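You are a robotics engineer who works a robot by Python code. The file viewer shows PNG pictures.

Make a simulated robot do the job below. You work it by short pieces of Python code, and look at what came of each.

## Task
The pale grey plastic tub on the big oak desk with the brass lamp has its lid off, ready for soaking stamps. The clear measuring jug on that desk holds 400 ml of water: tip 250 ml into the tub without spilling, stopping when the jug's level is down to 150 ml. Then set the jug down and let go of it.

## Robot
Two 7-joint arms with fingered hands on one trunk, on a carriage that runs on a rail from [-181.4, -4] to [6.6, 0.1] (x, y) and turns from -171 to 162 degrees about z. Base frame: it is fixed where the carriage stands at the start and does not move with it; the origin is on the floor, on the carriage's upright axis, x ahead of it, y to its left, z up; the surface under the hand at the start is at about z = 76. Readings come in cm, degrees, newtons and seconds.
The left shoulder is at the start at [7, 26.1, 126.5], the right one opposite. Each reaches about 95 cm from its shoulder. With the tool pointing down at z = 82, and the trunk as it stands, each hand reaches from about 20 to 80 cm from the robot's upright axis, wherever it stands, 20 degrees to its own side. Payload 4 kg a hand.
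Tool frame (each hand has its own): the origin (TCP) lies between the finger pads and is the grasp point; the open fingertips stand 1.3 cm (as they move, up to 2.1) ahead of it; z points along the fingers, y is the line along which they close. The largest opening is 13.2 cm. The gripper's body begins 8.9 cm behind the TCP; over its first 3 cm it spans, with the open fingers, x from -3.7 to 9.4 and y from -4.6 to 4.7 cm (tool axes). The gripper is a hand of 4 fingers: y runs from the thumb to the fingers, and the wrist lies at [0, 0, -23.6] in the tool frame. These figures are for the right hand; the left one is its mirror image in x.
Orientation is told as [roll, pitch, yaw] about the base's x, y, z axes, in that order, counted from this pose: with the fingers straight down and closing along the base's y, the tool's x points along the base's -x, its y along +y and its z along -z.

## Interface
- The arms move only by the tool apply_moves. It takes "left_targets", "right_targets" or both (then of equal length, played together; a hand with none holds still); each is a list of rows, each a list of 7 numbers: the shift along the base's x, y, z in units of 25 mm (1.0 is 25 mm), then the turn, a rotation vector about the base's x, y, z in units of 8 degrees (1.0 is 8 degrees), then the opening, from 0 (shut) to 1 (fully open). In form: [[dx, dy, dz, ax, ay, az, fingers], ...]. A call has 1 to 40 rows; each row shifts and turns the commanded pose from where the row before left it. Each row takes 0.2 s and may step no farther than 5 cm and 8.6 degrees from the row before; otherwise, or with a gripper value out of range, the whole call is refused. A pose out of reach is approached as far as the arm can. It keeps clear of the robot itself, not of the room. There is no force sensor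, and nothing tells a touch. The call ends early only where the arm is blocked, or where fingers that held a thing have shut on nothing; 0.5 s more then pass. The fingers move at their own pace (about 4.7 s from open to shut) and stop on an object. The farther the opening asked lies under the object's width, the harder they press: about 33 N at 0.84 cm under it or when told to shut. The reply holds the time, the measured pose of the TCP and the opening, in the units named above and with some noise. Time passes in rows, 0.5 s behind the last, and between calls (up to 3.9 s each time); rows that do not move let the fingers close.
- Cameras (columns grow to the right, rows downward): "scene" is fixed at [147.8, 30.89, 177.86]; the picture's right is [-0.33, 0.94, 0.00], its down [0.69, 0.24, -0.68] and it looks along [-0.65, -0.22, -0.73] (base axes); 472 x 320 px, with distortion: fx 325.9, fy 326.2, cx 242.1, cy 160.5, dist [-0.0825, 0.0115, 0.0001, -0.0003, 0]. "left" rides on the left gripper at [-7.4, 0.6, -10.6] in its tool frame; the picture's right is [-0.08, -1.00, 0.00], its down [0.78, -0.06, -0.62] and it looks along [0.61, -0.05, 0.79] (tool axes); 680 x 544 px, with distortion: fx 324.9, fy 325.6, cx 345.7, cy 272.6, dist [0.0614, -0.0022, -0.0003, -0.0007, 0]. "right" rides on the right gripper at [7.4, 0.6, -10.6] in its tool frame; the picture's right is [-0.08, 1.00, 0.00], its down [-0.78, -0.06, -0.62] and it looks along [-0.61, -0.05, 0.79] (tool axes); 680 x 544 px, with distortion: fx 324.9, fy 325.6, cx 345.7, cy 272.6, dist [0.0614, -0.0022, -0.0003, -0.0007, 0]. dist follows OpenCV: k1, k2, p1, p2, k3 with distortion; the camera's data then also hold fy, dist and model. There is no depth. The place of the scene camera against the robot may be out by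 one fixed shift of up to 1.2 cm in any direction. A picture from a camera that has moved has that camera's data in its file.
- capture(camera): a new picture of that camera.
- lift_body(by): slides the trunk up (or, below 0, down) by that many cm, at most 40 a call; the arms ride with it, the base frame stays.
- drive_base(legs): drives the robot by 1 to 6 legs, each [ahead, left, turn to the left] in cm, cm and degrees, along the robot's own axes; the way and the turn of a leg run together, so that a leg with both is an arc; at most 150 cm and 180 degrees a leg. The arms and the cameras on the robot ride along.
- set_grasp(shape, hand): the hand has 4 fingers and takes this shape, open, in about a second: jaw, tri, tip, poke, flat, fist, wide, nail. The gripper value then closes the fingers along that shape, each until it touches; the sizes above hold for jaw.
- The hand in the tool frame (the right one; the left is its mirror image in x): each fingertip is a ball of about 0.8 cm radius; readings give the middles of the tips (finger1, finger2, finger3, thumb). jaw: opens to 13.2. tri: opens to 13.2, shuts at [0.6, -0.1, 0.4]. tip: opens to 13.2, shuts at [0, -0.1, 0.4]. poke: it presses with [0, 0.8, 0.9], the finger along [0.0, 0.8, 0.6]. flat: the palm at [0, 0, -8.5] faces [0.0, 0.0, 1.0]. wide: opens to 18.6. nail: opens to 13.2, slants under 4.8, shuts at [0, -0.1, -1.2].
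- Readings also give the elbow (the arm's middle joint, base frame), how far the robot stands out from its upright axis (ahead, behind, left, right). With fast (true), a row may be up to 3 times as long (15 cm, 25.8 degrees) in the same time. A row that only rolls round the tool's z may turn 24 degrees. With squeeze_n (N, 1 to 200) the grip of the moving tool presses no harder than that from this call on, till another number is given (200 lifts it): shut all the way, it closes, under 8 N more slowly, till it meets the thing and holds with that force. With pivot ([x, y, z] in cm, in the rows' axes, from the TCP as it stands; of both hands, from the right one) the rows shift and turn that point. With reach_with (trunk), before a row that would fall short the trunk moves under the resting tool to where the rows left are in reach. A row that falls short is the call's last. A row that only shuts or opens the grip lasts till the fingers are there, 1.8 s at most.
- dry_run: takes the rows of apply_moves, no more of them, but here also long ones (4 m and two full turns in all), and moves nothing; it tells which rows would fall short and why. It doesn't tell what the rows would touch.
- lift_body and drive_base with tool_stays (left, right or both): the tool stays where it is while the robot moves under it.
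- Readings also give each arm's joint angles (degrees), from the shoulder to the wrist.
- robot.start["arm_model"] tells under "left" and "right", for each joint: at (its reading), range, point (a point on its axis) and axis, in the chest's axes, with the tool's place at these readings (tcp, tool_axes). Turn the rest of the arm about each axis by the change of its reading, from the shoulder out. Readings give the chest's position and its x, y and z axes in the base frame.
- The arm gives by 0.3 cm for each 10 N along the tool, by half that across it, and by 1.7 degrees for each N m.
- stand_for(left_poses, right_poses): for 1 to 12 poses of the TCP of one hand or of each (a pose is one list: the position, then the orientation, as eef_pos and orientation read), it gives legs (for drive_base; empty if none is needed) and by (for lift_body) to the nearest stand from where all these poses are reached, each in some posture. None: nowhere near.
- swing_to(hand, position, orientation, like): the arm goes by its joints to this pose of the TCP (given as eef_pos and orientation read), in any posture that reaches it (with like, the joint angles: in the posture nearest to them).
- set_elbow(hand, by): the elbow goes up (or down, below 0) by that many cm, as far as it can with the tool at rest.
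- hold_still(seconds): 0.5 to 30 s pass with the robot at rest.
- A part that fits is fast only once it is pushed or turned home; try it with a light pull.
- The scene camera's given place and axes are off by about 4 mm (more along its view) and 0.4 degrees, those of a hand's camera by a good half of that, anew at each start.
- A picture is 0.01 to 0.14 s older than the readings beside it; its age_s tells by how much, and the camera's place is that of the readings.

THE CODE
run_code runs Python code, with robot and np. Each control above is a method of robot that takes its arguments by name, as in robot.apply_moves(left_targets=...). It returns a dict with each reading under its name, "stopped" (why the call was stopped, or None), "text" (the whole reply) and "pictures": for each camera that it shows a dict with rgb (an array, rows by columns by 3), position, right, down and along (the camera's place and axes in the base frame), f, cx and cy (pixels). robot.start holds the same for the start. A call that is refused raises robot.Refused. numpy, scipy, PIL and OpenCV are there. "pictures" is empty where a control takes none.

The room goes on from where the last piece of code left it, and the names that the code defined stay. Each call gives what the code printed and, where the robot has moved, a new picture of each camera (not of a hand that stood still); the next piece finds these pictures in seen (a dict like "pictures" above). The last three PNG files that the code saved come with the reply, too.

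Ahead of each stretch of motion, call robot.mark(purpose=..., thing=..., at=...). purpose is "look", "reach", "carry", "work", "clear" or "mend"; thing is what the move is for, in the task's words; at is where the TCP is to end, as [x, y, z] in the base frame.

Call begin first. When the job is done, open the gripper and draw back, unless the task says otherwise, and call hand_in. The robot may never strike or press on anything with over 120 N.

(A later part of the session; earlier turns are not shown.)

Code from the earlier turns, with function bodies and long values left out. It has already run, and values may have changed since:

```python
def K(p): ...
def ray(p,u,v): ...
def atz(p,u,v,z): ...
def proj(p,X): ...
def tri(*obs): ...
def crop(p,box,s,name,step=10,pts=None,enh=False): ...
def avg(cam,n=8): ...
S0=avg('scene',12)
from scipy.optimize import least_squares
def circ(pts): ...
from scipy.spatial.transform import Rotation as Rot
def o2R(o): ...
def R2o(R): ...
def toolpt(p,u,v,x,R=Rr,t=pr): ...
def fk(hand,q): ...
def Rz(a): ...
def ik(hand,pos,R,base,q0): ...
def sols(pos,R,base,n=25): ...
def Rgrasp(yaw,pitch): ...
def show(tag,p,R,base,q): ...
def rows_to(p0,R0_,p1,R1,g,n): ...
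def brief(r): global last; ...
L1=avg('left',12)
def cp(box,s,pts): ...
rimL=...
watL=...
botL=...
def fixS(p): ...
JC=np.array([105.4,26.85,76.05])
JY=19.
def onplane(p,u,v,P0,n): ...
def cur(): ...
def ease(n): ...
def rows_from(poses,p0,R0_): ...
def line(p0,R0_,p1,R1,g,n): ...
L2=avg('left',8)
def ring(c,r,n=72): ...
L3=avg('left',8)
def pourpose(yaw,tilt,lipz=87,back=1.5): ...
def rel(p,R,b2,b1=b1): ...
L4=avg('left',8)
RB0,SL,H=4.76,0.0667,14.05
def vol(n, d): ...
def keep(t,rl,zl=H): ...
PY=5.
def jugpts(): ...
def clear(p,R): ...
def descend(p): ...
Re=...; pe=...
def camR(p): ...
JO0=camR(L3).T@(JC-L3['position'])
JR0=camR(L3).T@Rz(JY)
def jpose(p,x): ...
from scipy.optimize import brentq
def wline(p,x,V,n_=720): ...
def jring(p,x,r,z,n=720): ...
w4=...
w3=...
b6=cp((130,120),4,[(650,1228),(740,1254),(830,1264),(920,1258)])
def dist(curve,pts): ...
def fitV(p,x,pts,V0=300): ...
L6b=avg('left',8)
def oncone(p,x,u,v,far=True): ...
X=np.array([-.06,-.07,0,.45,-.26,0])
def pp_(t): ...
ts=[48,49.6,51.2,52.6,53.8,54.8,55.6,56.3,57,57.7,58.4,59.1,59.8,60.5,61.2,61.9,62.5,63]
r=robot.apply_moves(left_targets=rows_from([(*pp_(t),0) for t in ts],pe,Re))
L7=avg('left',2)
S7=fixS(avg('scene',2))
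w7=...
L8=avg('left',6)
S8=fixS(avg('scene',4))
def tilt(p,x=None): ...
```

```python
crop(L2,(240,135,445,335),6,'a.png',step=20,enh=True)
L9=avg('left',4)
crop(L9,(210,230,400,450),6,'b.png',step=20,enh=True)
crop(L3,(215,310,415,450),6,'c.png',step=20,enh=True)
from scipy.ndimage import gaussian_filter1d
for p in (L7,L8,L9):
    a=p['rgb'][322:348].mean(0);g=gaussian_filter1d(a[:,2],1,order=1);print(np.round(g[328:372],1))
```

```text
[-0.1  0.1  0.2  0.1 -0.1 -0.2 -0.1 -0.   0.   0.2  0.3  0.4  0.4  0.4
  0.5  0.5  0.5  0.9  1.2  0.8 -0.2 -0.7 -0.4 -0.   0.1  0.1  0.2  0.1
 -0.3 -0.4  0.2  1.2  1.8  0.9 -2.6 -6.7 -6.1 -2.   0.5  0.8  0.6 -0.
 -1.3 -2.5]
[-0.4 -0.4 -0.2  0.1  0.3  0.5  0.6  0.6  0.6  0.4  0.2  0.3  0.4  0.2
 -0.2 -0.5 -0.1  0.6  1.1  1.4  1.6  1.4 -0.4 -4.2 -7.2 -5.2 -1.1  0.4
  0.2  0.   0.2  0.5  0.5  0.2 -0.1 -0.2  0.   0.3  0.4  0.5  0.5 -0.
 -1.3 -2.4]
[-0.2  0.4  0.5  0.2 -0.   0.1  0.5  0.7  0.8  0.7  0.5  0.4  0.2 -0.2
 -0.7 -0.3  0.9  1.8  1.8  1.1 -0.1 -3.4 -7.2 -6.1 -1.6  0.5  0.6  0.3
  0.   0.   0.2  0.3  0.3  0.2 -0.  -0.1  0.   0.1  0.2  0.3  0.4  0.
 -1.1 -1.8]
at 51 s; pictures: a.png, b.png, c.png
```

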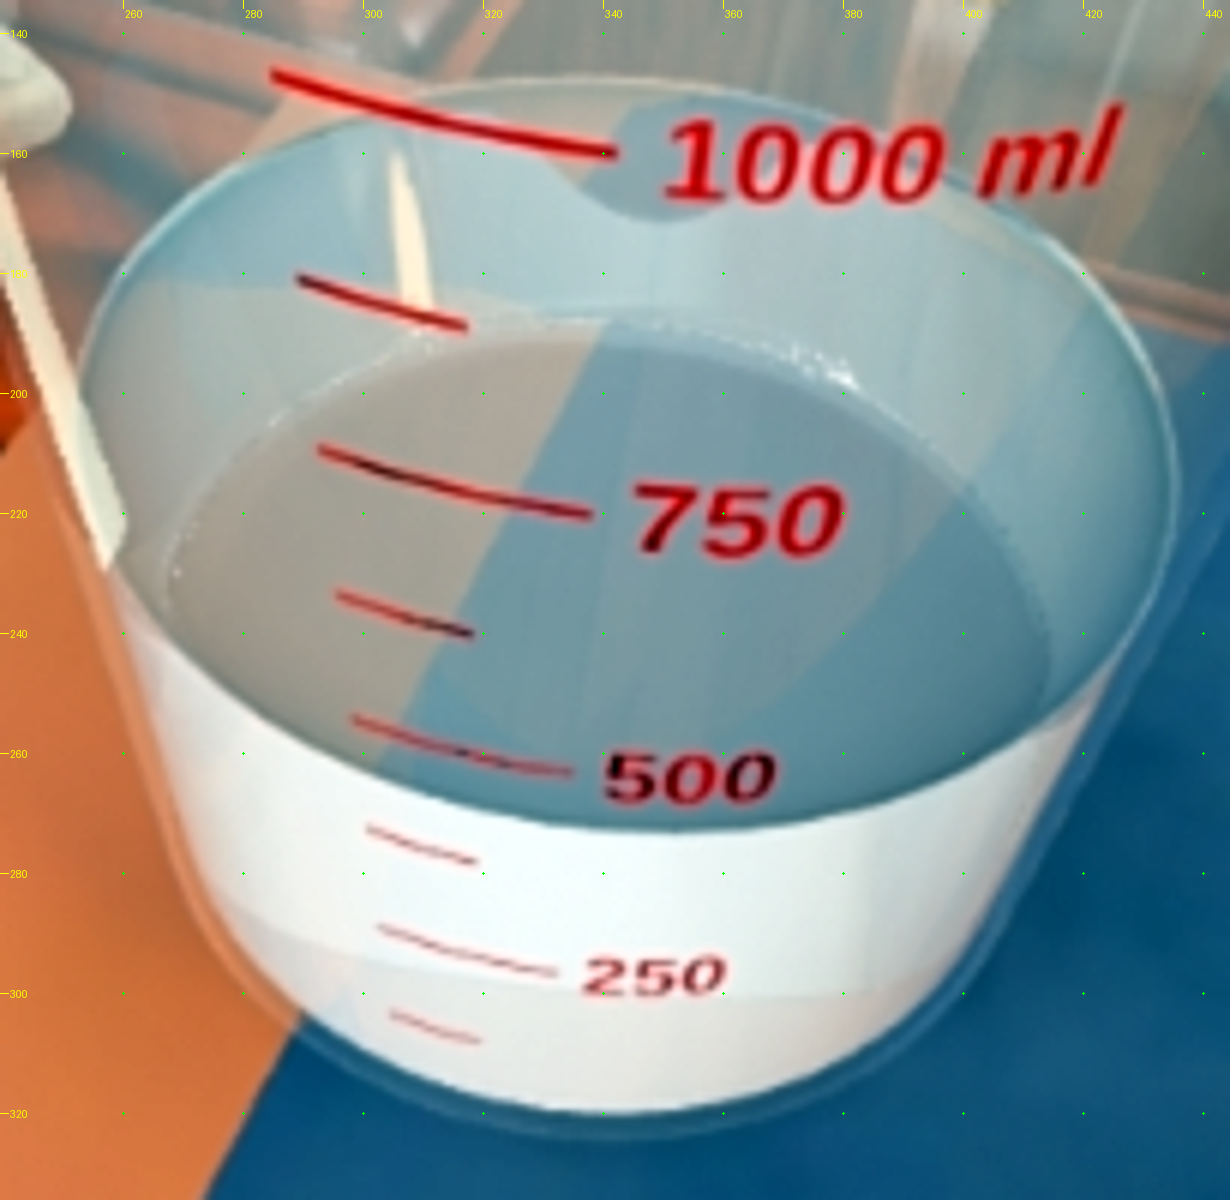

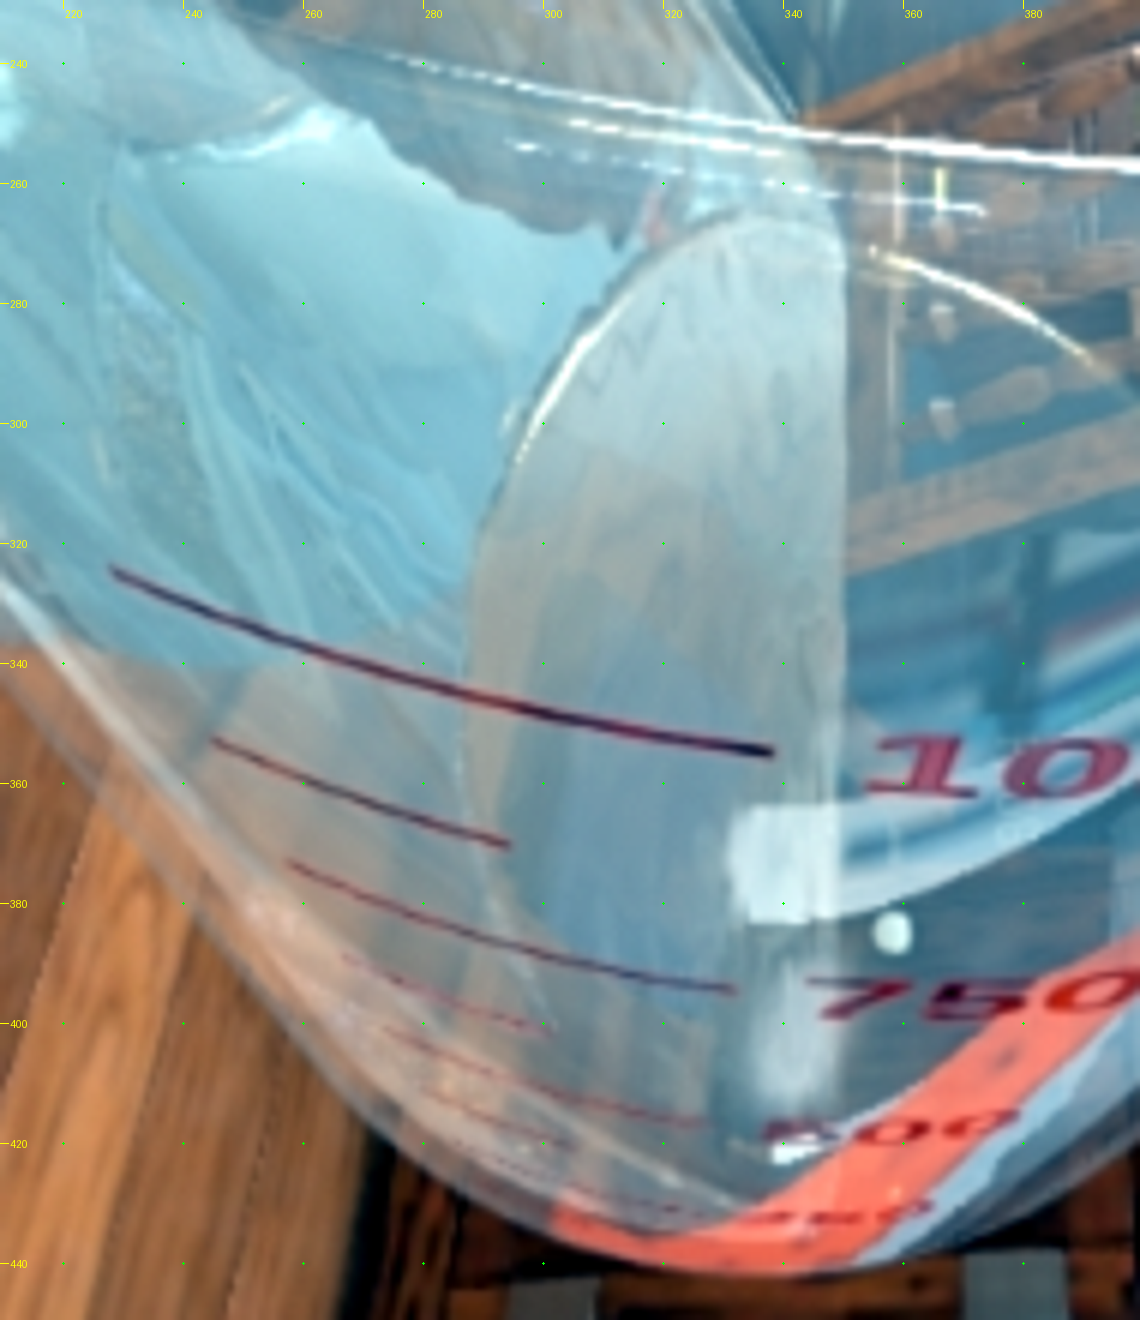

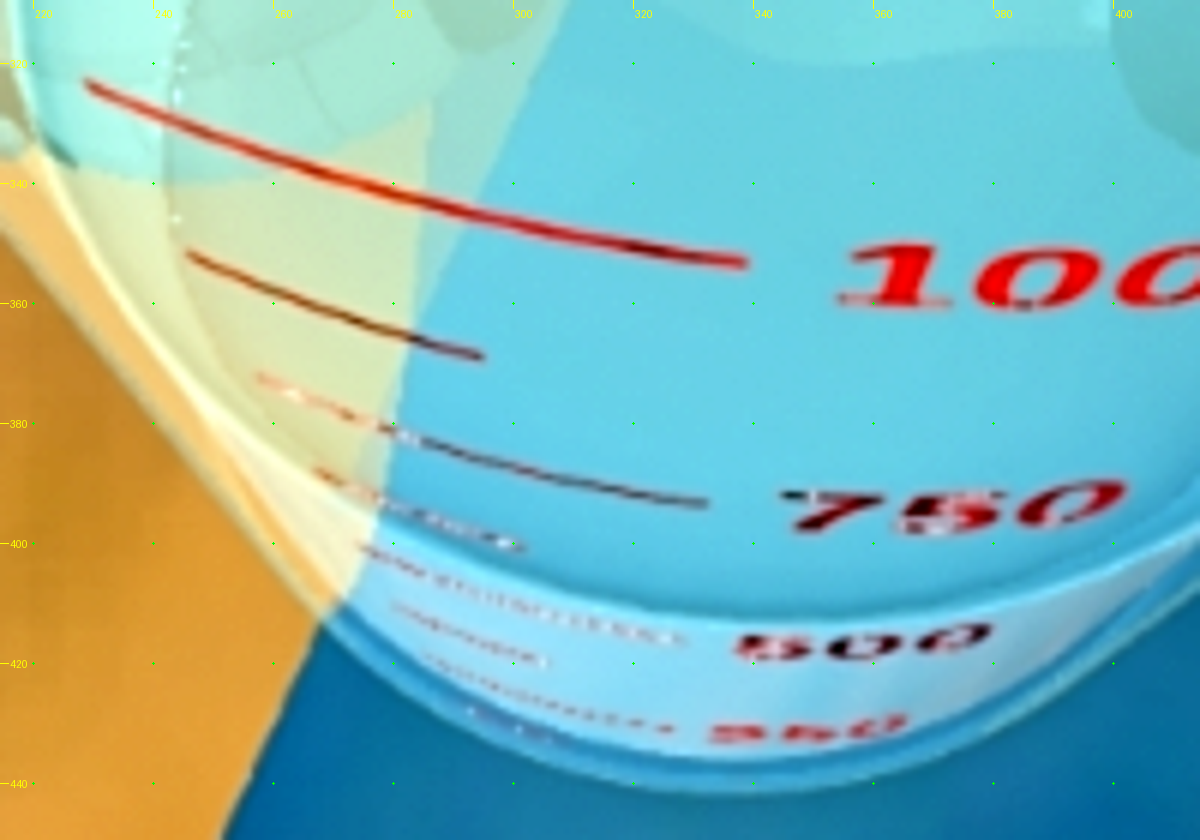

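```python
b2_=(240,135)
w2=cp(b2_,6,[(80,385),(115,280),(190,192),(300,128),(450,88),(600,76),(740,88),(1050,238),(1130,335),(1175,450),(1172,550),(1130,640),(1040,728),(940,784),(820,820),(680,833),(540,822),(400,780),(280,720),(170,640)])
bo2=cp(b2_,6,[(215,900),(260,970),(330,1036),(420,1082),(520,1107),(620,1114),(720,1104),(820,1073),(900,1025),(960,965)])
mk2={1000:((271,74),(618,153)),875:((297,278),(468,327)),750:((317,449),(593,515)),625:((335,594),(474,635)),500:((351,718),(574,773)),375:((365,828),(478,862)),250:((377,926),(558,974)),125:((388,1013),(481,1042))}
mk2={k:cp(b2_,6,v) for k,v in mk2.items()}
mk3={1000:((84,82),(749,263)),875:((186,253),(486,357)),750:((256,375),(709,504)),625:((313,468),(527,548)),500:((358,545),(688,641)),375:((392,606),(552,663)),250:((423,657),(676,730))}
mk3={k:cp((215,310),6,v) for k,v in mk3.items()}
bo3=cp((215,310),6,[(400,655),(480,710),(580,745),(700,760),(820,752),(920,725),(1020,670)])
mk9={1000:((109,570),(775,752)),875:((211,739),(512,846)),750:((286,861),(738,991)),625:((342,957),(555,1033)),500:((385,1030),(716,1127))}
mk9={k:cp((210,230),6,v) for k,v in mk9.items()}
bo9=cp((210,230),6,[(640,1222),(700,1232)])
w9=cp((210,230),6,[(846,320),(847,420),(846,520),(845,620),(843,720),(841,820),(838,900)])
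w6b=cp((130,120),4,[(98,340),(103,260),(180,133),(250,98),(330,84),(420,89),(510,114),(600,155),(700,216),(810,291),(870,350),(930,418),(990,495),(1040,575),(1110,700),(1148,810),(108,430),(135,520),(175,610),(230,715),(285,795),(340,855)])
mk1={1000:((308,319),(518,368)),750:((318,545),(507,596)),500:((332,760),(502,799)),250:((345,960),(497,995))}
mk1={k:cp((285,160),11,v) for k,v in mk1.items()}
def hV(V): return ((RB0**3+3*SL*V/np.pi)**(1/3)-RB0)/SL
def adj(p,c):
    q=dict(p);M=camR(p);q['position']=p['position']+M@c[:3];M=M@Rot.from_rotvec(np.radians(c[3:])).as_matrix();q['right'],q['down'],q['along']=M.T;return q
def xfrom(p,o,R):
    return np.r_[JR0.T@(camR(p).T@(o-p['position'])-JO0),Rot.from_matrix((camR(p)@JR0).T@R).as_rotvec(degrees=True)]
def mres(p,x,mk,m):
    o,R=jpose(p,x);out=[]
    for V,(a,b) in mk.items():
        h=hV(V);r=RB0+SL*h+m[0]
        aa=np.radians([m[1]+m[4]*(h-6),(m[2]+m[5]*(h-6)) if V%250==0 else (m[3]+m[6]*(h-6))])
        out+=list((proj(p,np.c_[r*np.cos(aa),r*np.sin(aa),[h,h]]@R.T+o)-[a,b]).ravel())
    return np.array(out)
def full(z,parts=False):
    global RB0,SL
    RB0,SL=4.76+z[0],0.0667+z[1]*.1;c=z[2:8];o=JC+z[8:11];m=np.array([.3,152,172,162,0,0,0])+z[11:18];men=z[18]
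    x3,x6=z[19:25],z[25:31];rr=z[31:33]
    A={}
    p=adj(L1,c);x=xfrom(p,o+z[33:36],Rz(JY));A['1']=np.r_[dist(wline(p,x,400+men),watL),dist(jring(p,x,RB0,0),botL),mres(p,x,mk1,m),dist(jring(p,x,5.87+rr[0],H+rr[1]),rimL)]
    p=adj(L2,c);x=xfrom(p,o,Rz(JY));A['2']=np.r_[dist(wline(p,x,400+men),w2),dist(jring(p,x,RB0,0),bo2),mres(p,x,mk2,m)]
    p=adj(L3,c);A['3']=np.r_[dist(wline(p,x3,400+men),w3),dist(jring(p,x3,RB0,0),bo3),mres(p,x3,mk3,m)]
    A['3p']=(x3-xfrom(p,o,Rz(JY)))/[.4,.4,.2,1,1,2]
    p=adj(L6b,c);A['6']=dist(wline(p,x6,400+men),w6b)*.6
    A['9']=np.r_[mres(p,x6,mk9,m),dist(jring(p,x6,RB0,0),b6)]
    A['pr']=np.r_[c[:3]/.4,c[3:]/.5,z[33:36]/.15,men/15]
    return A if parts else np.concatenate(list(A.values()))
def jac(z):
    f0=full(z);return np.array([(full(z+1e-3*e)-f0)/1e-3 for e in np.eye(len(z))]).T
s=least_squares(full,np.zeros(36),jac=jac,max_nfev=30);Z=s.x
A=full(Z,True);print({k:round(float(np.sqrt((v**2).mean())),2) for k,v in A.items()});print(Z.round(2),RB0,SL,hV(400),hV(150));print(A['6'].round(1))
CAM=Z[2:8];X=Z[25:31];MEN=Z[18]
print(tilt(adj(L9,CAM)),fitV(adj(L9,CAM),X,w9,220),fitV(adj(L7,CAM),X,w7[:9]),fitV(adj(L7,CAM),X,w7[9:]),fitV(adj(L4,CAM),X,w4,400))
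```

```text
{'1': 0.56, '2': 0.83, '3': 0.64, '3p': 0.61, '6': 0.77, '9': 0.52, 'pr': 0.53}
[ 0.36 -0.34 -0.02  0.04  0.01  0.03 -0.17  0.42  0.43  0.09  0.14 -0.04
  5.18  3.41  5.58 -0.25  0.01 -0.08  0.12  0.29 -0.1   0.19 -0.25 -1.39
  0.41  0.28  0.    0.1  -0.06 -1.25  0.95  0.09 -0.26  0.07  0.11 -0.17] 5.123122570989273 0.03317365855950333 4.706229230185282 1.7981461910884573
[-0.1 -0.1 -0.7 -0.9 -0.5  0.1  0.3  0.1 -0.1  0.9  0.4 -0.1 -0.6 -1.4
 -1.3  1.8  0.3  0.3  0.3  1.   1.3  0.6]
62.32953448284291 (np.float64(256.2), array([ 0.5,  0.6,  0.4,  0.2, -0.1, -0.5, -1. ])) (np.float64(323.4), array([ 1.4, -0.5,  0.4, -0.1, -1.2, -1.7, -1.3,  0.7,  0.3])) (np.float64(337.8), array([ 0.2, -0. , -0.2])) (np.float64(404.1), array([-3.1, -2.8, -2.7, -1.8, -1.4, -0.9, -1.2, -1.3, -1.3, -0.5,  0.3,
        1.4,  1.3,  1.7,  2.7,  2.9,  2.7,  3. ,  3.6,  4.7,  3.1,  1.7,
       -0.1, -1.4, -1.5]))
at 51 s; pictures: none, as the robot has not moved
```

```python
crop(L2,(190,40,540,340),4,'a.png',step=20,enh=True)
crop(L1,(270,140,410,275),9,'b.png',step=10,enh=True)
```

```text
at 51 s; pictures: a.png, b.png
```

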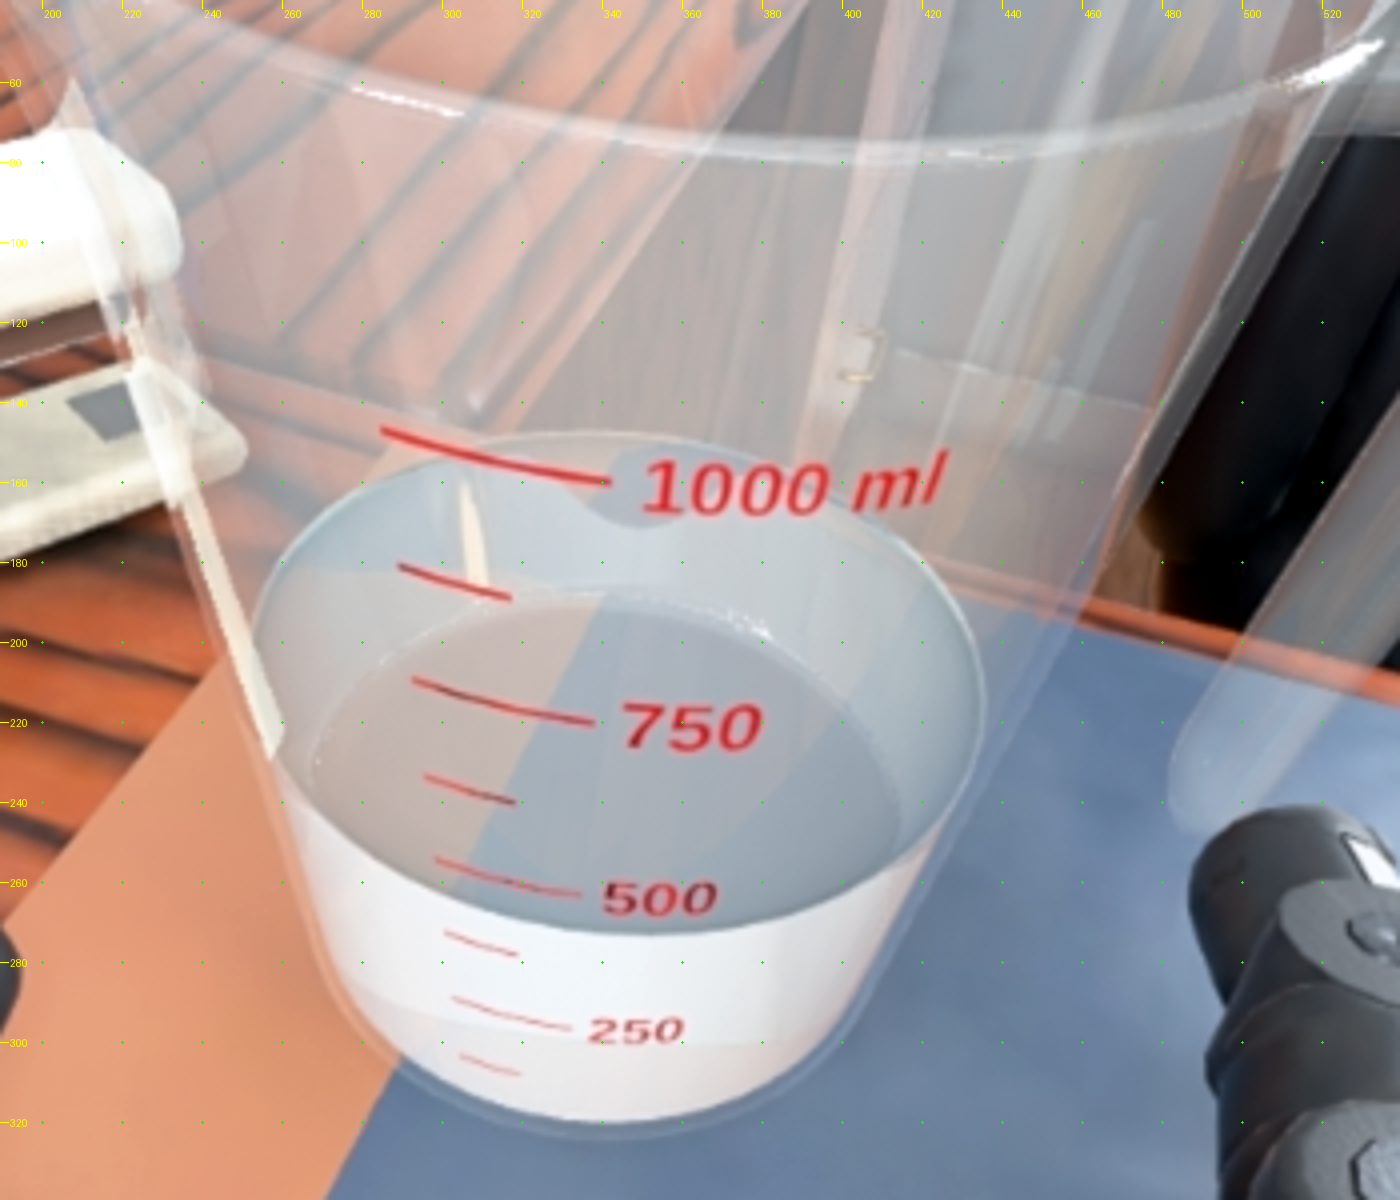

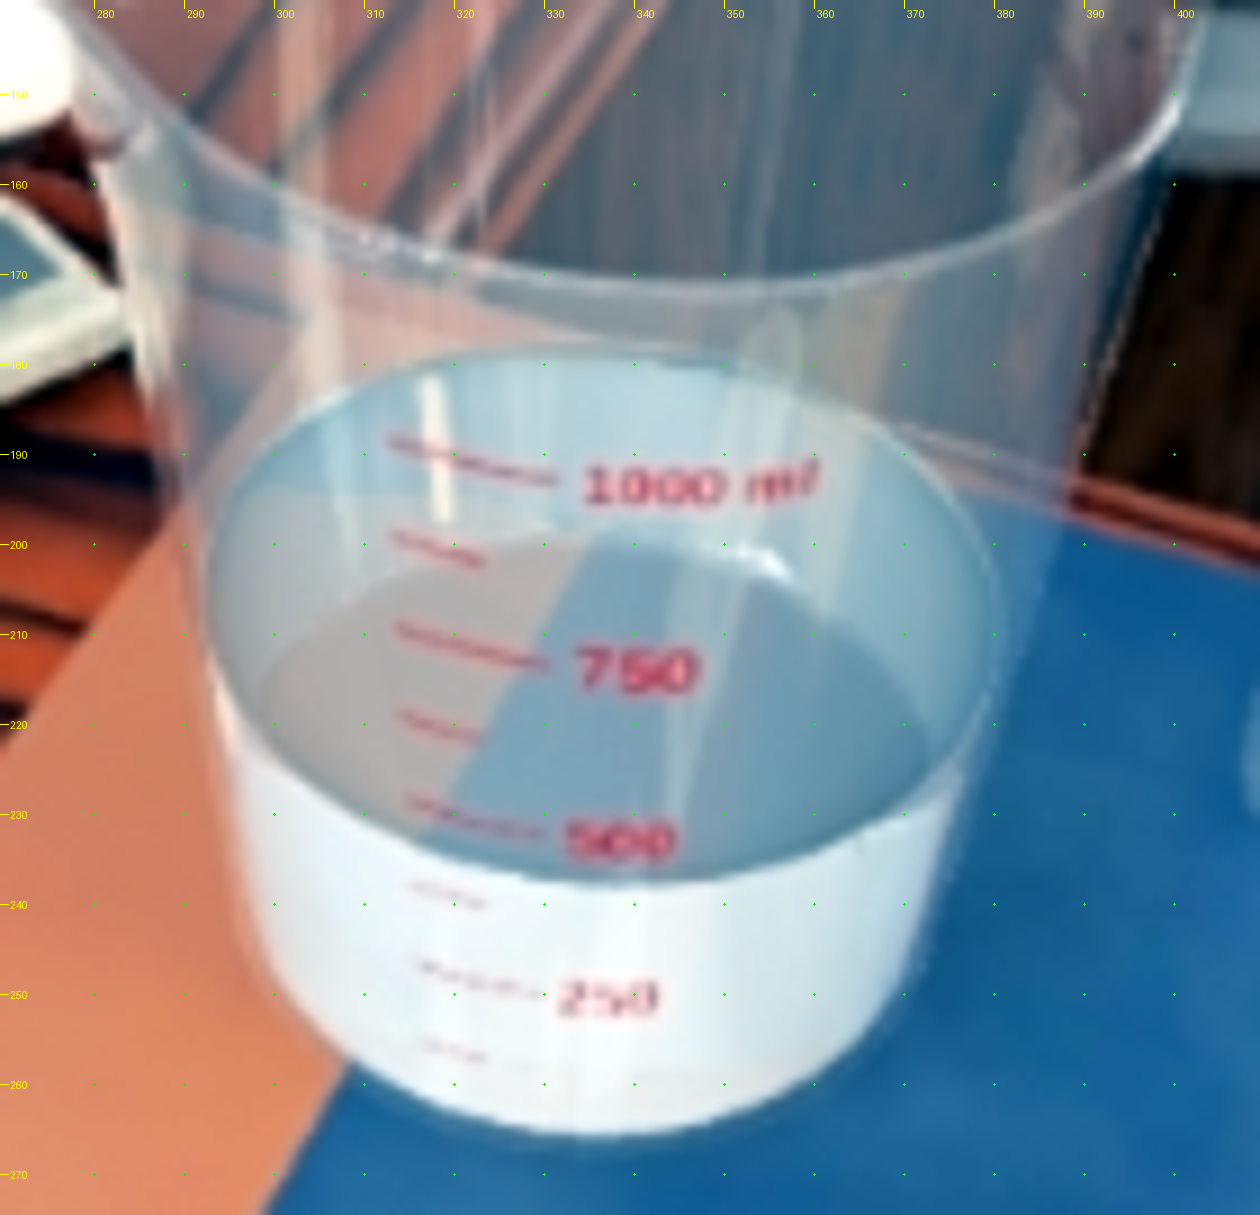

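```python
for V in (250,500,750,1000): print(V,[tri((L1,*mk1[V][i]),(L2,*mk2[V][i])) for i in(0,1)],tri((L3,*mk3[V][1]),(L2,*mk2[V][1])))
FI=0.6
def rad(z): z=np.asarray(z,float);return RB0+SL*z-(FI-np.sqrt(np.maximum(FI**2-np.maximum(FI-z,0)**2,0)))
zz=(np.arange(1000)+.5)*H/1000
def vol(n,d):
    r=rad(zz);m=max(np.hypot(n[0],n[1]),4e-3);a=np.clip((d-n[2]*zz)/m/r,-1,1)
    return float((r*r*(np.arccos(-a)+a*np.sqrt(1-a*a))).sum()*H/1000)
def hV(V): return np.interp(V,np.cumsum(np.pi*rad(zz)**2)*H/1000,zz+H/2000)
def wline(p,x,V,n_=720):
    o,R=jpose(p,x);n=R[2];d=brentq(lambda d:vol(n,d)-V,-8,16)
    a=np.linspace(0,2*np.pi,n_,endpoint=False);c=n[0]*np.cos(a)+n[1]*np.sin(a)
    z=(d-RB0*c)/(n[2]+SL*c);r=RB0+SL*z;P=np.c_[r*np.cos(a),r*np.sin(a),z][(z>=0)&(z<H+2)]
    if (z<0).any():
        m=np.hypot(*n[:2]);e=n[:2]/m;h=np.sqrt(max(RB0**2-(d/m)**2,1e-6))
        P=np.vstack([P,[[*(e*d/m+t*np.array([-e[1],e[0]])),0] for t in np.linspace(-h,h,n_//6)]])
    return proj(p,P@R.T+o)
def sil(p,x,pts,off):
    o,R=jpose(p,x);out=[]
    for u,v in pts:
        c,d=ray(p,u,v);c=R.T@(c-o);d=R.T@d;t=np.linspace(3,55,1500);P=c+t[:,None]*d
        a=(np.hypot(P[:,0],P[:,1])-RB0-SL*P[:,2])+FI;b=FI-P[:,2]
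        sd=np.hypot(np.maximum(a,0),np.maximum(b,0))+np.minimum(np.maximum(a,b),0)-FI-off
        k=sd.argmin();out.append(sd[k]*325/np.linalg.norm(c-[0,0,3]))
    return np.array(out)
so2=cp((190,40),4,[(1310,190),(1230,325),(1150,460),(1080,605),(1020,722),(955,835),(890,955),(215,640),(258,760),(297,880)])
so1=cp((270,140),9,[(1150,240),(1112,360),(1060,520),(1010,685),(950,890),(178,540),(205,700),(230,860)])
rim2=cp((190,40),4,[(600,138),(700,147),(800,152),(900,153),(1000,149),(1100,136),(1200,113),(1300,80)])
def full(z,parts=False):
    global RB0,SL,FI
    RB0,SL,FI=4.85+z[0],0.06+z[1]*.1,0.6+z[36];tw=0.22+z[37];c=z[2:8];o=JC+z[8:11];m=np.array([tw,156,175,167,0,0,0])+z[11:18];men=z[18]
    x3,x6=z[19:25],z[25:31];rr=z[31:33];rH=H+rr[1];rR=RB0+SL*rH+tw/2+rr[0]
    A={}
    p=adj(L1,c);x=xfrom(p,o+z[33:36],Rz(JY));A['1']=np.r_[dist(wline(p,x,400+men),watL),sil(p,x,botL,0),dist(jring(p,x,rR,rH),rimL)];A['1m']=mres(p,x,mk1,m);A['1s']=sil(p,x,so1,tw)
    p=adj(L2,c);x=xfrom(p,o,Rz(JY));A['2']=np.r_[dist(wline(p,x,400+men),w2),sil(p,x,bo2,0),dist(jring(p,x,rR,rH),rim2)];A['2m']=mres(p,x,mk2,m);A['2s']=sil(p,x,so2,tw)
    p=adj(L3,c);A['3']=np.r_[dist(wline(p,x3,400+men),w3),sil(p,x3,bo3,0)];A['3m']=mres(p,x3,mk3,m)
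    A['3p']=(x3-xfrom(p,o,Rz(JY)))/[.4,.4,.15,.7,.7,2]
    p=adj(L6b,c);A['6']=dist(wline(p,x6,400+men),w6b[5:])*.5
    A['9']=np.r_[mres(p,x6,mk9,m),sil(p,x6,b6,0)]
    A['pr']=np.r_[c[:3]/.4,c[3:]/.4,z[33:36]/.15,men/10,rr[0]/.04,z[11]/.03]
    return A if parts else np.concatenate(list(A.values()))
s=least_squares(full,np.zeros(38),jac=jac,max_nfev=25);Z=s.x
A=full(Z,True);print({k:round(float(np.sqrt((v**2).mean())),2) for k,v in A.items()});print(Z.round(2),RB0,SL,FI,hV(400),hV(150));print(A['6'].round(1),A['2s'].round(1),A['2m'].round(1))
CAM=Z[2:8];X=Z[25:31];MEN=Z[18]
print(tilt(adj(L9,CAM)),fitV(adj(L9,CAM),X,w9,220),fitV(adj(L7,CAM),X,w7[:9]),fitV(adj(L7,CAM),X,w7[9:]),fitV(adj(L4,CAM),X,w4,400),sep='\n')
```

```text
250 [(array([100.56,  27.28,  78.86]), [0.01, 0.01]), (array([100.46,  25.53,  79.27]), [0.01, 0.01])] (array([100.22,  25.42,  79.68]), [0.02, 0.02])
500 [(array([100.52,  27.4 ,  81.75]), [0.0, 0.0]), (array([100.2 ,  25.47,  82.39]), [0.03, 0.03])] (array([100.01,  25.37,  82.68]), [0.01, 0.01])
750 [(array([100.73,  27.64,  84.24]), [0.01, 0.01]), (array([99.07, 25.12, 86.08]), [0.05, 0.05])] (array([99.82, 25.33, 85.38]), [0.01, 0.01])
1000 [(array([99.46, 27.09, 87.91]), [0.04, 0.04]), (array([99.27, 25.2 , 88.22]), [0.02, 0.02])] (array([99.63, 25.29, 87.96]), [0.01, 0.01])
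{'1': 0.36, '1m': 0.28, '1s': 0.27, '2': 0.82, '2m': 0.29, '2s': 0.64, '3': 0.79, '3m': 0.39, '3p': 0.21, '6': 0.65, '9': 0.53, 'pr': 0.75}
[-0.04  0.06 -0.06  0.04 -0.03 -0.2   0.03  0.48  0.07 -0.05 -0.    0.06
  1.01 -0.02  0.21  0.02  0.    0.04  0.09 -0.   -0.1   0.03 -0.06 -0.24
  0.53 -0.05 -0.1  -0.09 -0.02  0.    0.23 -0.   -0.04 -0.07 -0.03 -0.07
 -0.6  -0.02] 4.814199330586048 0.06590320378513391 -0.0029466642884111716 5.1142824974873315 1.9999046517703942
[-1.2 -0.7 -0.4 -0.3  0.9  0.6  0.3 -0.  -0.6 -0.5 -1.  -0.5 -0.2  0.
  0.8  1.1  0.6] [-0.  -0.7 -1.5 -0.3  0.3 -0.3 -0.4  0.2 -0.5 -0.6] [-0.5 -0.4 -0.3 -0.2 -0.4 -0.4 -0.1 -0.3 -0.1 -0.5 -0.2 -0.4  0.  -0.5
 -0.2 -0.3  0.  -0.2 -0.   0.   0.  -0.2 -0.3  0.   0.  -0.4  0.3 -0.4
 -0.  -0.4 -0.3 -0.2]
62.426201986129605
(np.float64(229.3), array([ 0. ,  0.3,  0.3,  0.2,  0. , -0.2, -0.6]))
(np.float64(306.6), array([-1.4, -1.8,  0.4,  0.6,  0.3,  0.4,  1.2,  3.5,  3.3]))
(np.float64(308.8), array([-0.1, -0. ,  0.1]))
(np.float64(408.2), array([-0.2,  0.1, -0.2,  0.3,  0.2,  0.3, -0.4, -0.8, -1.2, -0.8, -0.2,
        0.4, -0.1, -0.2,  0.4,  0.1, -0.3, -0.3,  0.3,  1.6,  0.3, -0.6,
       -1.9, -2.5, -1.9]))
at 51 s; pictures: none, as the robot has not moved
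```

```python
FI=0.0
RL=brentq(lambda rl:keep(62.43,rl)-207,5.5,8);print('lip',RL,[round(keep(t,RL)) for t in(66,67,68,69)])
def ucol(p,V):
    c=wline(p,X,V)[-120:];k=np.argsort(c[:,1]);return np.interp(325,c[k,1],c[k,0])
def gauge(p,Vp):
    p=adj(p,CAM);u0=ucol(p,Vp);du=(ucol(p,Vp+10)-u0)/10
    a=p['rgb'][302:348].astype(float).mean(0)[:,2];g=gaussian_filter1d(a,1,order=1)
    lo=int(round(u0))-5;k=lo+g[lo:lo+11].argmin();den=g[k-1]-2*g[k]+g[k+1]
    u=k+(np.clip(0.5*(g[k-1]-g[k+1])/den,-.5,.5) if den>0 else 0)
    return Vp+(u-u0)/du,g[k],u
print(gauge(L9,235),gauge(L8,235),gauge(L7,300))
L10=avg('left',2);Vn=gauge(L10,225)[0];print('now',Vn)
assert 212<Vn<236
def backpath(T):
    out=[(*pp_(t),0) for t in (T-2.5,T-6.5,T-11.5,T-17.5)]
    p0,R0_=pp_(T-17.5);n=11
    for i in range(1,n+1):
        s=1-(1-i/n)**1.6;sz=ease(n)[i-1]
        out.append((p0+(PUP-p0)*np.array([sz,s,sz]),pourpose(PY+(-13-PY)*sz,(T-17.5)*(1-s))[1],0))
    return out
PUP=np.array([65.5,-75.2,108.0]);T2=68.5
bp=backpath(T2);print(np.min([clear(p,R) for p,R,g in bp],0));brows=rows_from(bp,*pp_(T2))
assert max(np.linalg.norm(r[3:6]) for r in brows)<1.05 and max(np.linalg.norm(r[:3]) for r in brows)<1.9
assert np.min([clear(p,R) for p,R,g in bp])>0.9
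ts=[63.6,64.5,65.4,66.3,67.1,67.8,68.3,T2]
r=robot.apply_moves(left_targets=rows_from([(*pp_(t),0) for t in ts],*pp_(63)));brief(r)
def flow(V,t,dt):
    Ve=keep(t,RL)
    for i in range(10): V-=0.62e-3*max(V-Ve,0)**2.5*dt/10
    return V
V=Vn
for t in ts+[T2]: V=flow(V,t-0.57,0.2)
log=[];frames=[]
try:
    for i in range(70):
        p=robot.capture(camera='left')['pictures']['left'];tl=tilt(adj(p,CAM));V=flow(V,tl,0.1)
        Vm,g,u=gauge(p,V)
        if g<-1.5 and abs(Vm-V)<22: V+=0.3*(Vm-V)
        log.append((round(tl,2),round(V,1),round(Vm,1),round(g,1)));frames.append(p)
        if V<=153.5: break
finally:
    r=robot.apply_moves(left_targets=brows);brief(r)
print(np.array(log))
p=adj(frames[-1],CAM);crop(p,(100,60,420,450),3,'a.png',step=20,pts=wline(p,X,150,120))
```

```text
lip 6.883375395599445 [144, 129, 113, 99]
(np.float64(229.55542004150468), np.float64(-7.97971750266017), np.float64(350.35346033615576)) (np.float64(240.60326850784602), np.float64(-7.684577773226918), np.float64(352.2607173584206)) (np.float64(309.37647309965473), np.float64(-7.088957814818944), np.float64(363.248243745072))
now 226.01183198749058
[2.8 1.2 4.1]
{'stopped': None, 'time_s': 56.7, 'left_eef_pos': [72.39, -68.47, 91.64], 'left_orientation': [-84.1, -21.0, 78.7], 'left_gripper_width': 10.49, 'left_joint angles': [12.7, 32.6, 46.9, 67.8, 116.1, 55.2, 52.0], 'left_elbow': [33.96, -33.88, 97.11], 'robot x, y, heading': [-3.75, -0.15, -114.2], 'chest position': [-3.35, -0.27, 126.12]}
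{'stopped': None, 'time_s': 63.8, 'left_eef_pos': [65.59, -75.22, 107.96], 'left_orientation': [-1.0, -74.9, -11.9], 'left_gripper_width': 10.48, 'left_joint angles': [19.2, 45.2, 33.6, 82.4, 143.0, 79.2, -38.8], 'left_elbow': [38.2, -38.08, 103.25], 'robot x, y, heading': [-3.75, -0.15, -114.2], 'chest position': [-3.35, -0.27, 126.08]}
[[ 67.79 182.8  188.    -5.1 ]
 [ 67.79 184.3  192.8   -6.1 ]
 [ 67.79 181.6  180.5   -7.2 ]
 [ 67.79 182.4  189.    -5.9 ]
 [ 67.79 181.   182.7   -5.7 ]
 [ 67.79 181.5  187.3   -5.5 ]
 [ 67.79 177.6  173.4   -7.1 ]
 [ 67.79 176.5  178.    -7.5 ]
 [ 67.79 174.6  174.2   -6.6 ]
 [ 67.79 173.8  175.5   -6.5 ]
 [ 67.79 171.9  170.9   -6.6 ]
 [ 67.79 170.8  171.5   -8.1 ]
 [ 67.79 171.   174.6   -6.5 ]
 [ 67.79 171.   173.9   -4.7 ]
 [ 67.79 169.7  169.8   -6.5 ]
 [ 67.79 167.9  166.7   -6.8 ]
 [ 67.79 167.6  169.6   -6.5 ]
 [ 67.79 167.3  169.    -6.8 ]
 [ 67.79 167.7  171.5   -7.2 ]
 [ 67.79 164.8  160.5   -7.2 ]
 [ 67.79 163.2  161.8   -7.1 ]
 [ 67.79 162.1  161.6   -6.4 ]
 [ 67.79 161.4  161.7   -5.8 ]
 [ 67.79 160.5  160.5   -8.  ]
 [ 67.79 159.5  158.8   -8.  ]
 [ 67.79 159.1  159.8   -8.  ]
 [ 67.79 158.8  160.    -4.5 ]
 [ 67.79 157.6  156.4   -7.6 ]
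 [ 67.79 157.   157.    -7.5 ]
 [ 67.79 157.2  159.3   -6.8 ]
 [ 67.79 155.8  154.1   -6.  ]
 [ 67.79 156.9  160.7   -6.9 ]
 [ 67.79 154.4  150.    -7.7 ]
 [ 67.79 153.8  153.5   -9.2 ]
 [ 67.79 155.   159.    -6.5 ]
 [ 67.79 152.6  148.4   -6.2 ]]
at 64 s; pictures: scene, left, a.png
```

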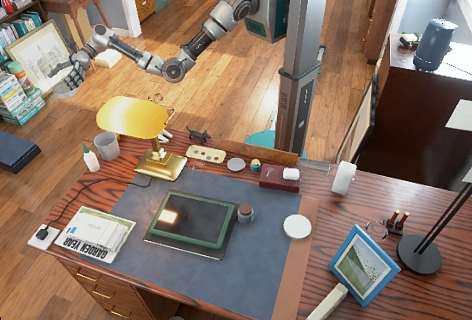

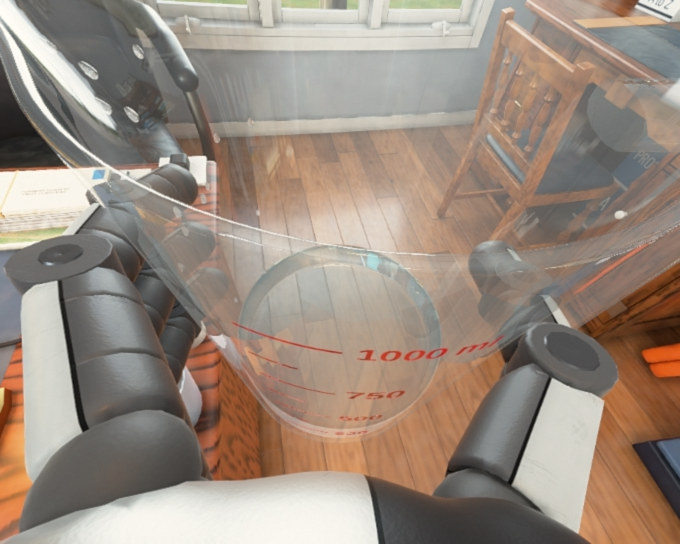

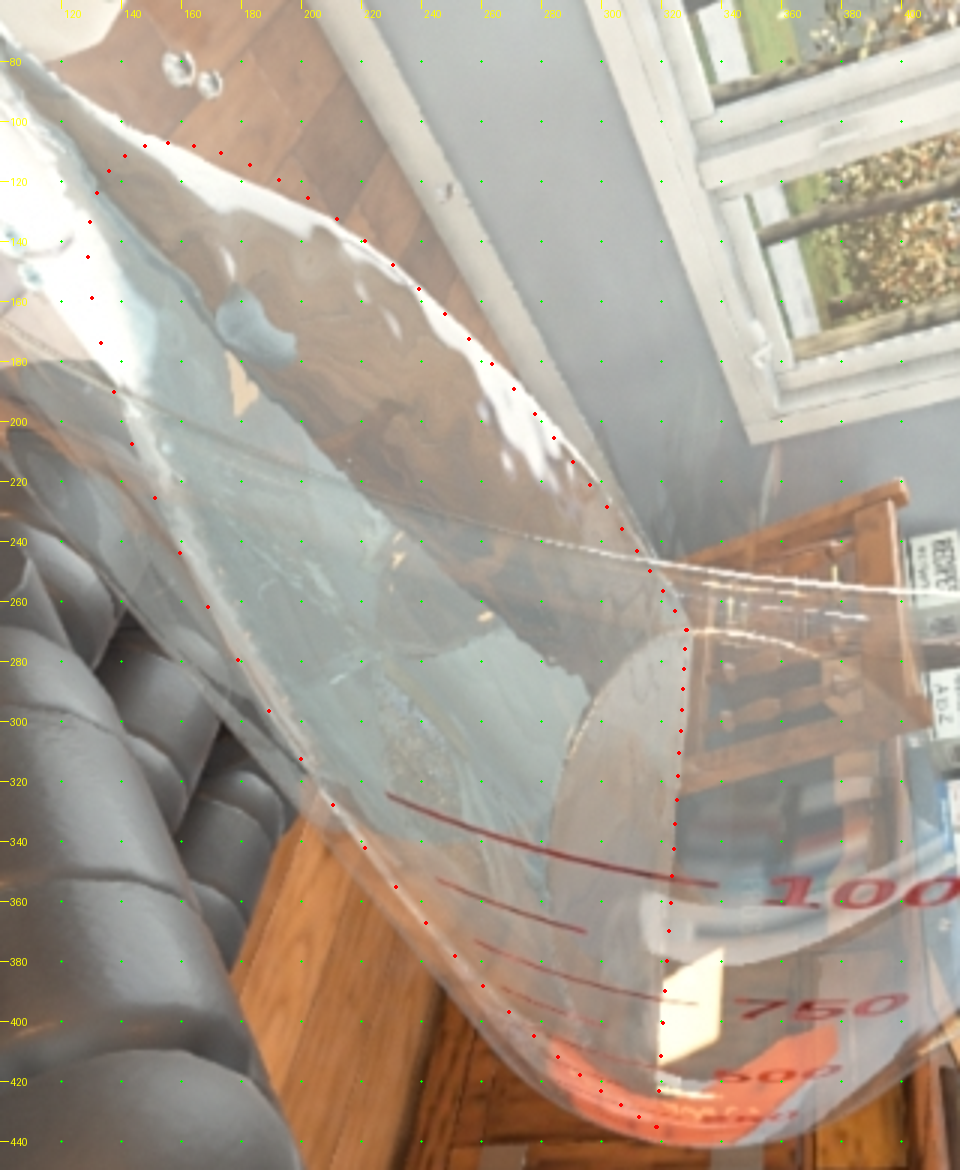

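```python
L11=adj(avg('left',10),CAM);S11=fixS(avg('scene',8))
crop(L11,(220,230,460,450),5,'a.png',step=20,enh=True)
crop(L11,(220,230,460,450),5,'b.png',step=0,pts=wline(L11,X,150,60),enh=True)
im=np.hstack([S0['rgb'][85:195,60:190],S11['rgb'][85:195,60:190]]);crop(im,(0,0,260,110),5,'c.png',step=0)
```

```text
at 64 s; pictures: a.png, b.png, c.png
```

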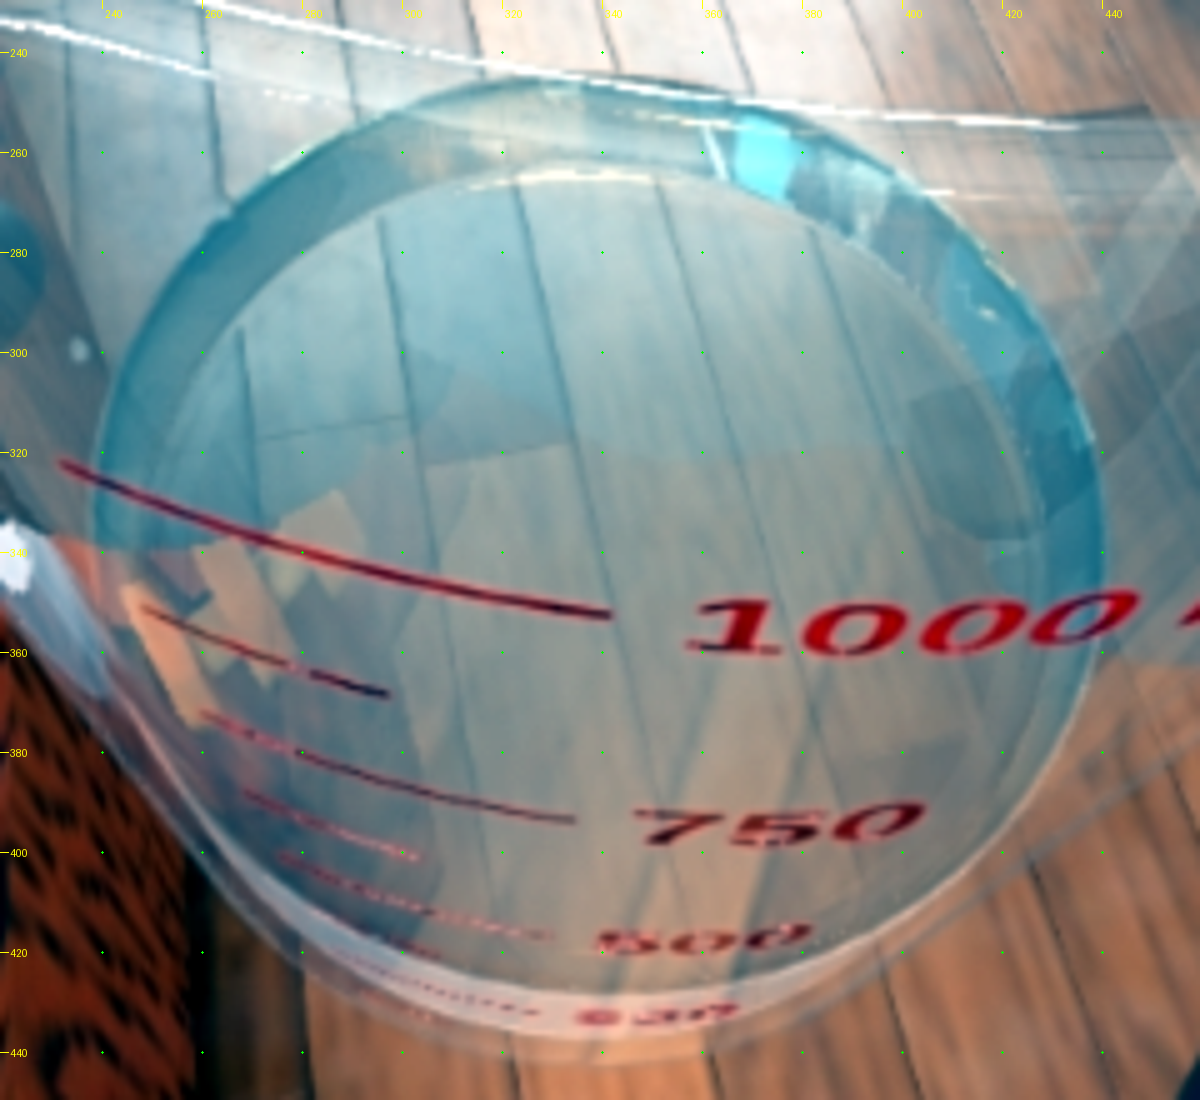

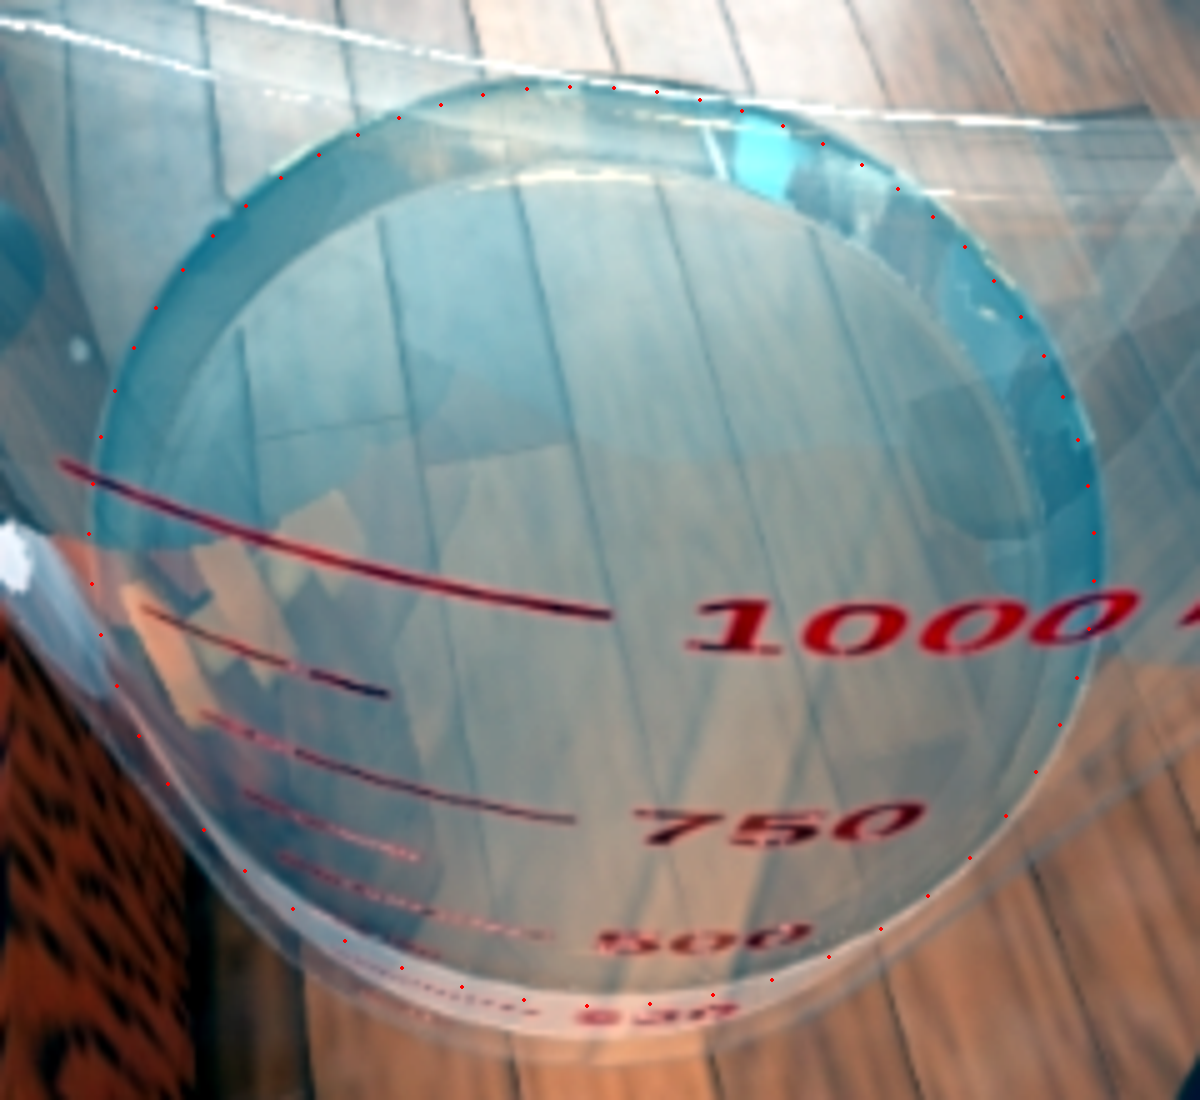

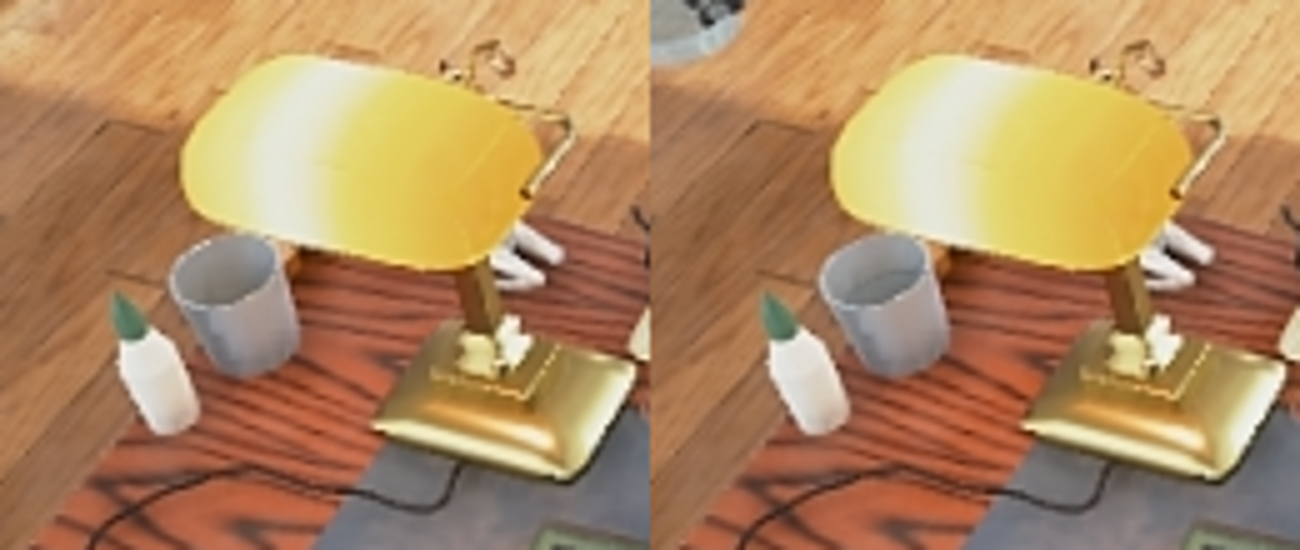

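```python
bb=(220,230)
w11=cp(bb,5,[(93,500),(100,420),(130,345),(175,272),(240,205),(310,150),(400,105),(480,83),(620,73),(700,85),(790,115),(860,150),(940,210),(1010,285),(1065,370),(1098,460),(1107,540),(1092,670),(1050,770),(985,855),(900,922),(820,962),(720,988),(620,996),(520,989),(440,970),(250,862),(190,793),(140,715)])
bo11=cp(bb,5,[(400,1000),(500,1030),(600,1040),(700,1033),(800,1005)])
mk11={1000:((57,463),(613,616)),875:((141,606),(391,694)),750:((201,713),(578,821)),625:((242,792),(425,858)),500:((278,853),(556,938))}
mk11={k:cp(bb,5,v) for k,v in mk11.items()}
MK=np.array([0.22+Z[37],156,175,167,0,0,0])+Z[11:18]
def fitall(p,w,bo,mk,V0,x0):
    f=lambda z:np.r_[dist(wline(p,z[:6],z[6]*100),w),sil(p,z[:6],bo,0),mres(p,z[:6],mk,MK)]
    j=lambda z:np.array([(f(z+1e-3*e)-f(z))/1e-3 for e in np.eye(7)]).T
    s=least_squares(f,np.r_[x0,V0/100],jac=j,max_nfev=30);print(s.x.round(3),s.fun.std().round(2),'sd V',100*np.sqrt(np.linalg.inv(s.jac.T@s.jac)[6,6])*s.fun.std());return s.x
z11=fitall(L11,w11,bo11,mk11,155,X);fitall(adj(L3,CAM),w3,bo3,mk3,400,X)
fitall(adj(L2,CAM),w2,bo2,mk2,400,xfrom(adj(L2,CAM),JC,Rz(JY)))
crop(S11,(88,125,124,163),28,'c.png',step=5,enh=True)
```

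```text
[-0.048 -0.176 -0.057 -0.265  0.136  0.459  1.632] 0.61 sd V 2.4089060517125542
[-3.00e-03 -9.90e-02 -8.60e-02 -1.97e-01 -4.40e-02  6.68e-01  4.09e+00] 0.53 sd V 2.0611909325468676
[ 6.5   -0.1   -1.177 -0.25   0.37   0.385  4.137] 0.35 sd V 1.3296186227472506
at 64 s; pictures: c.png
```

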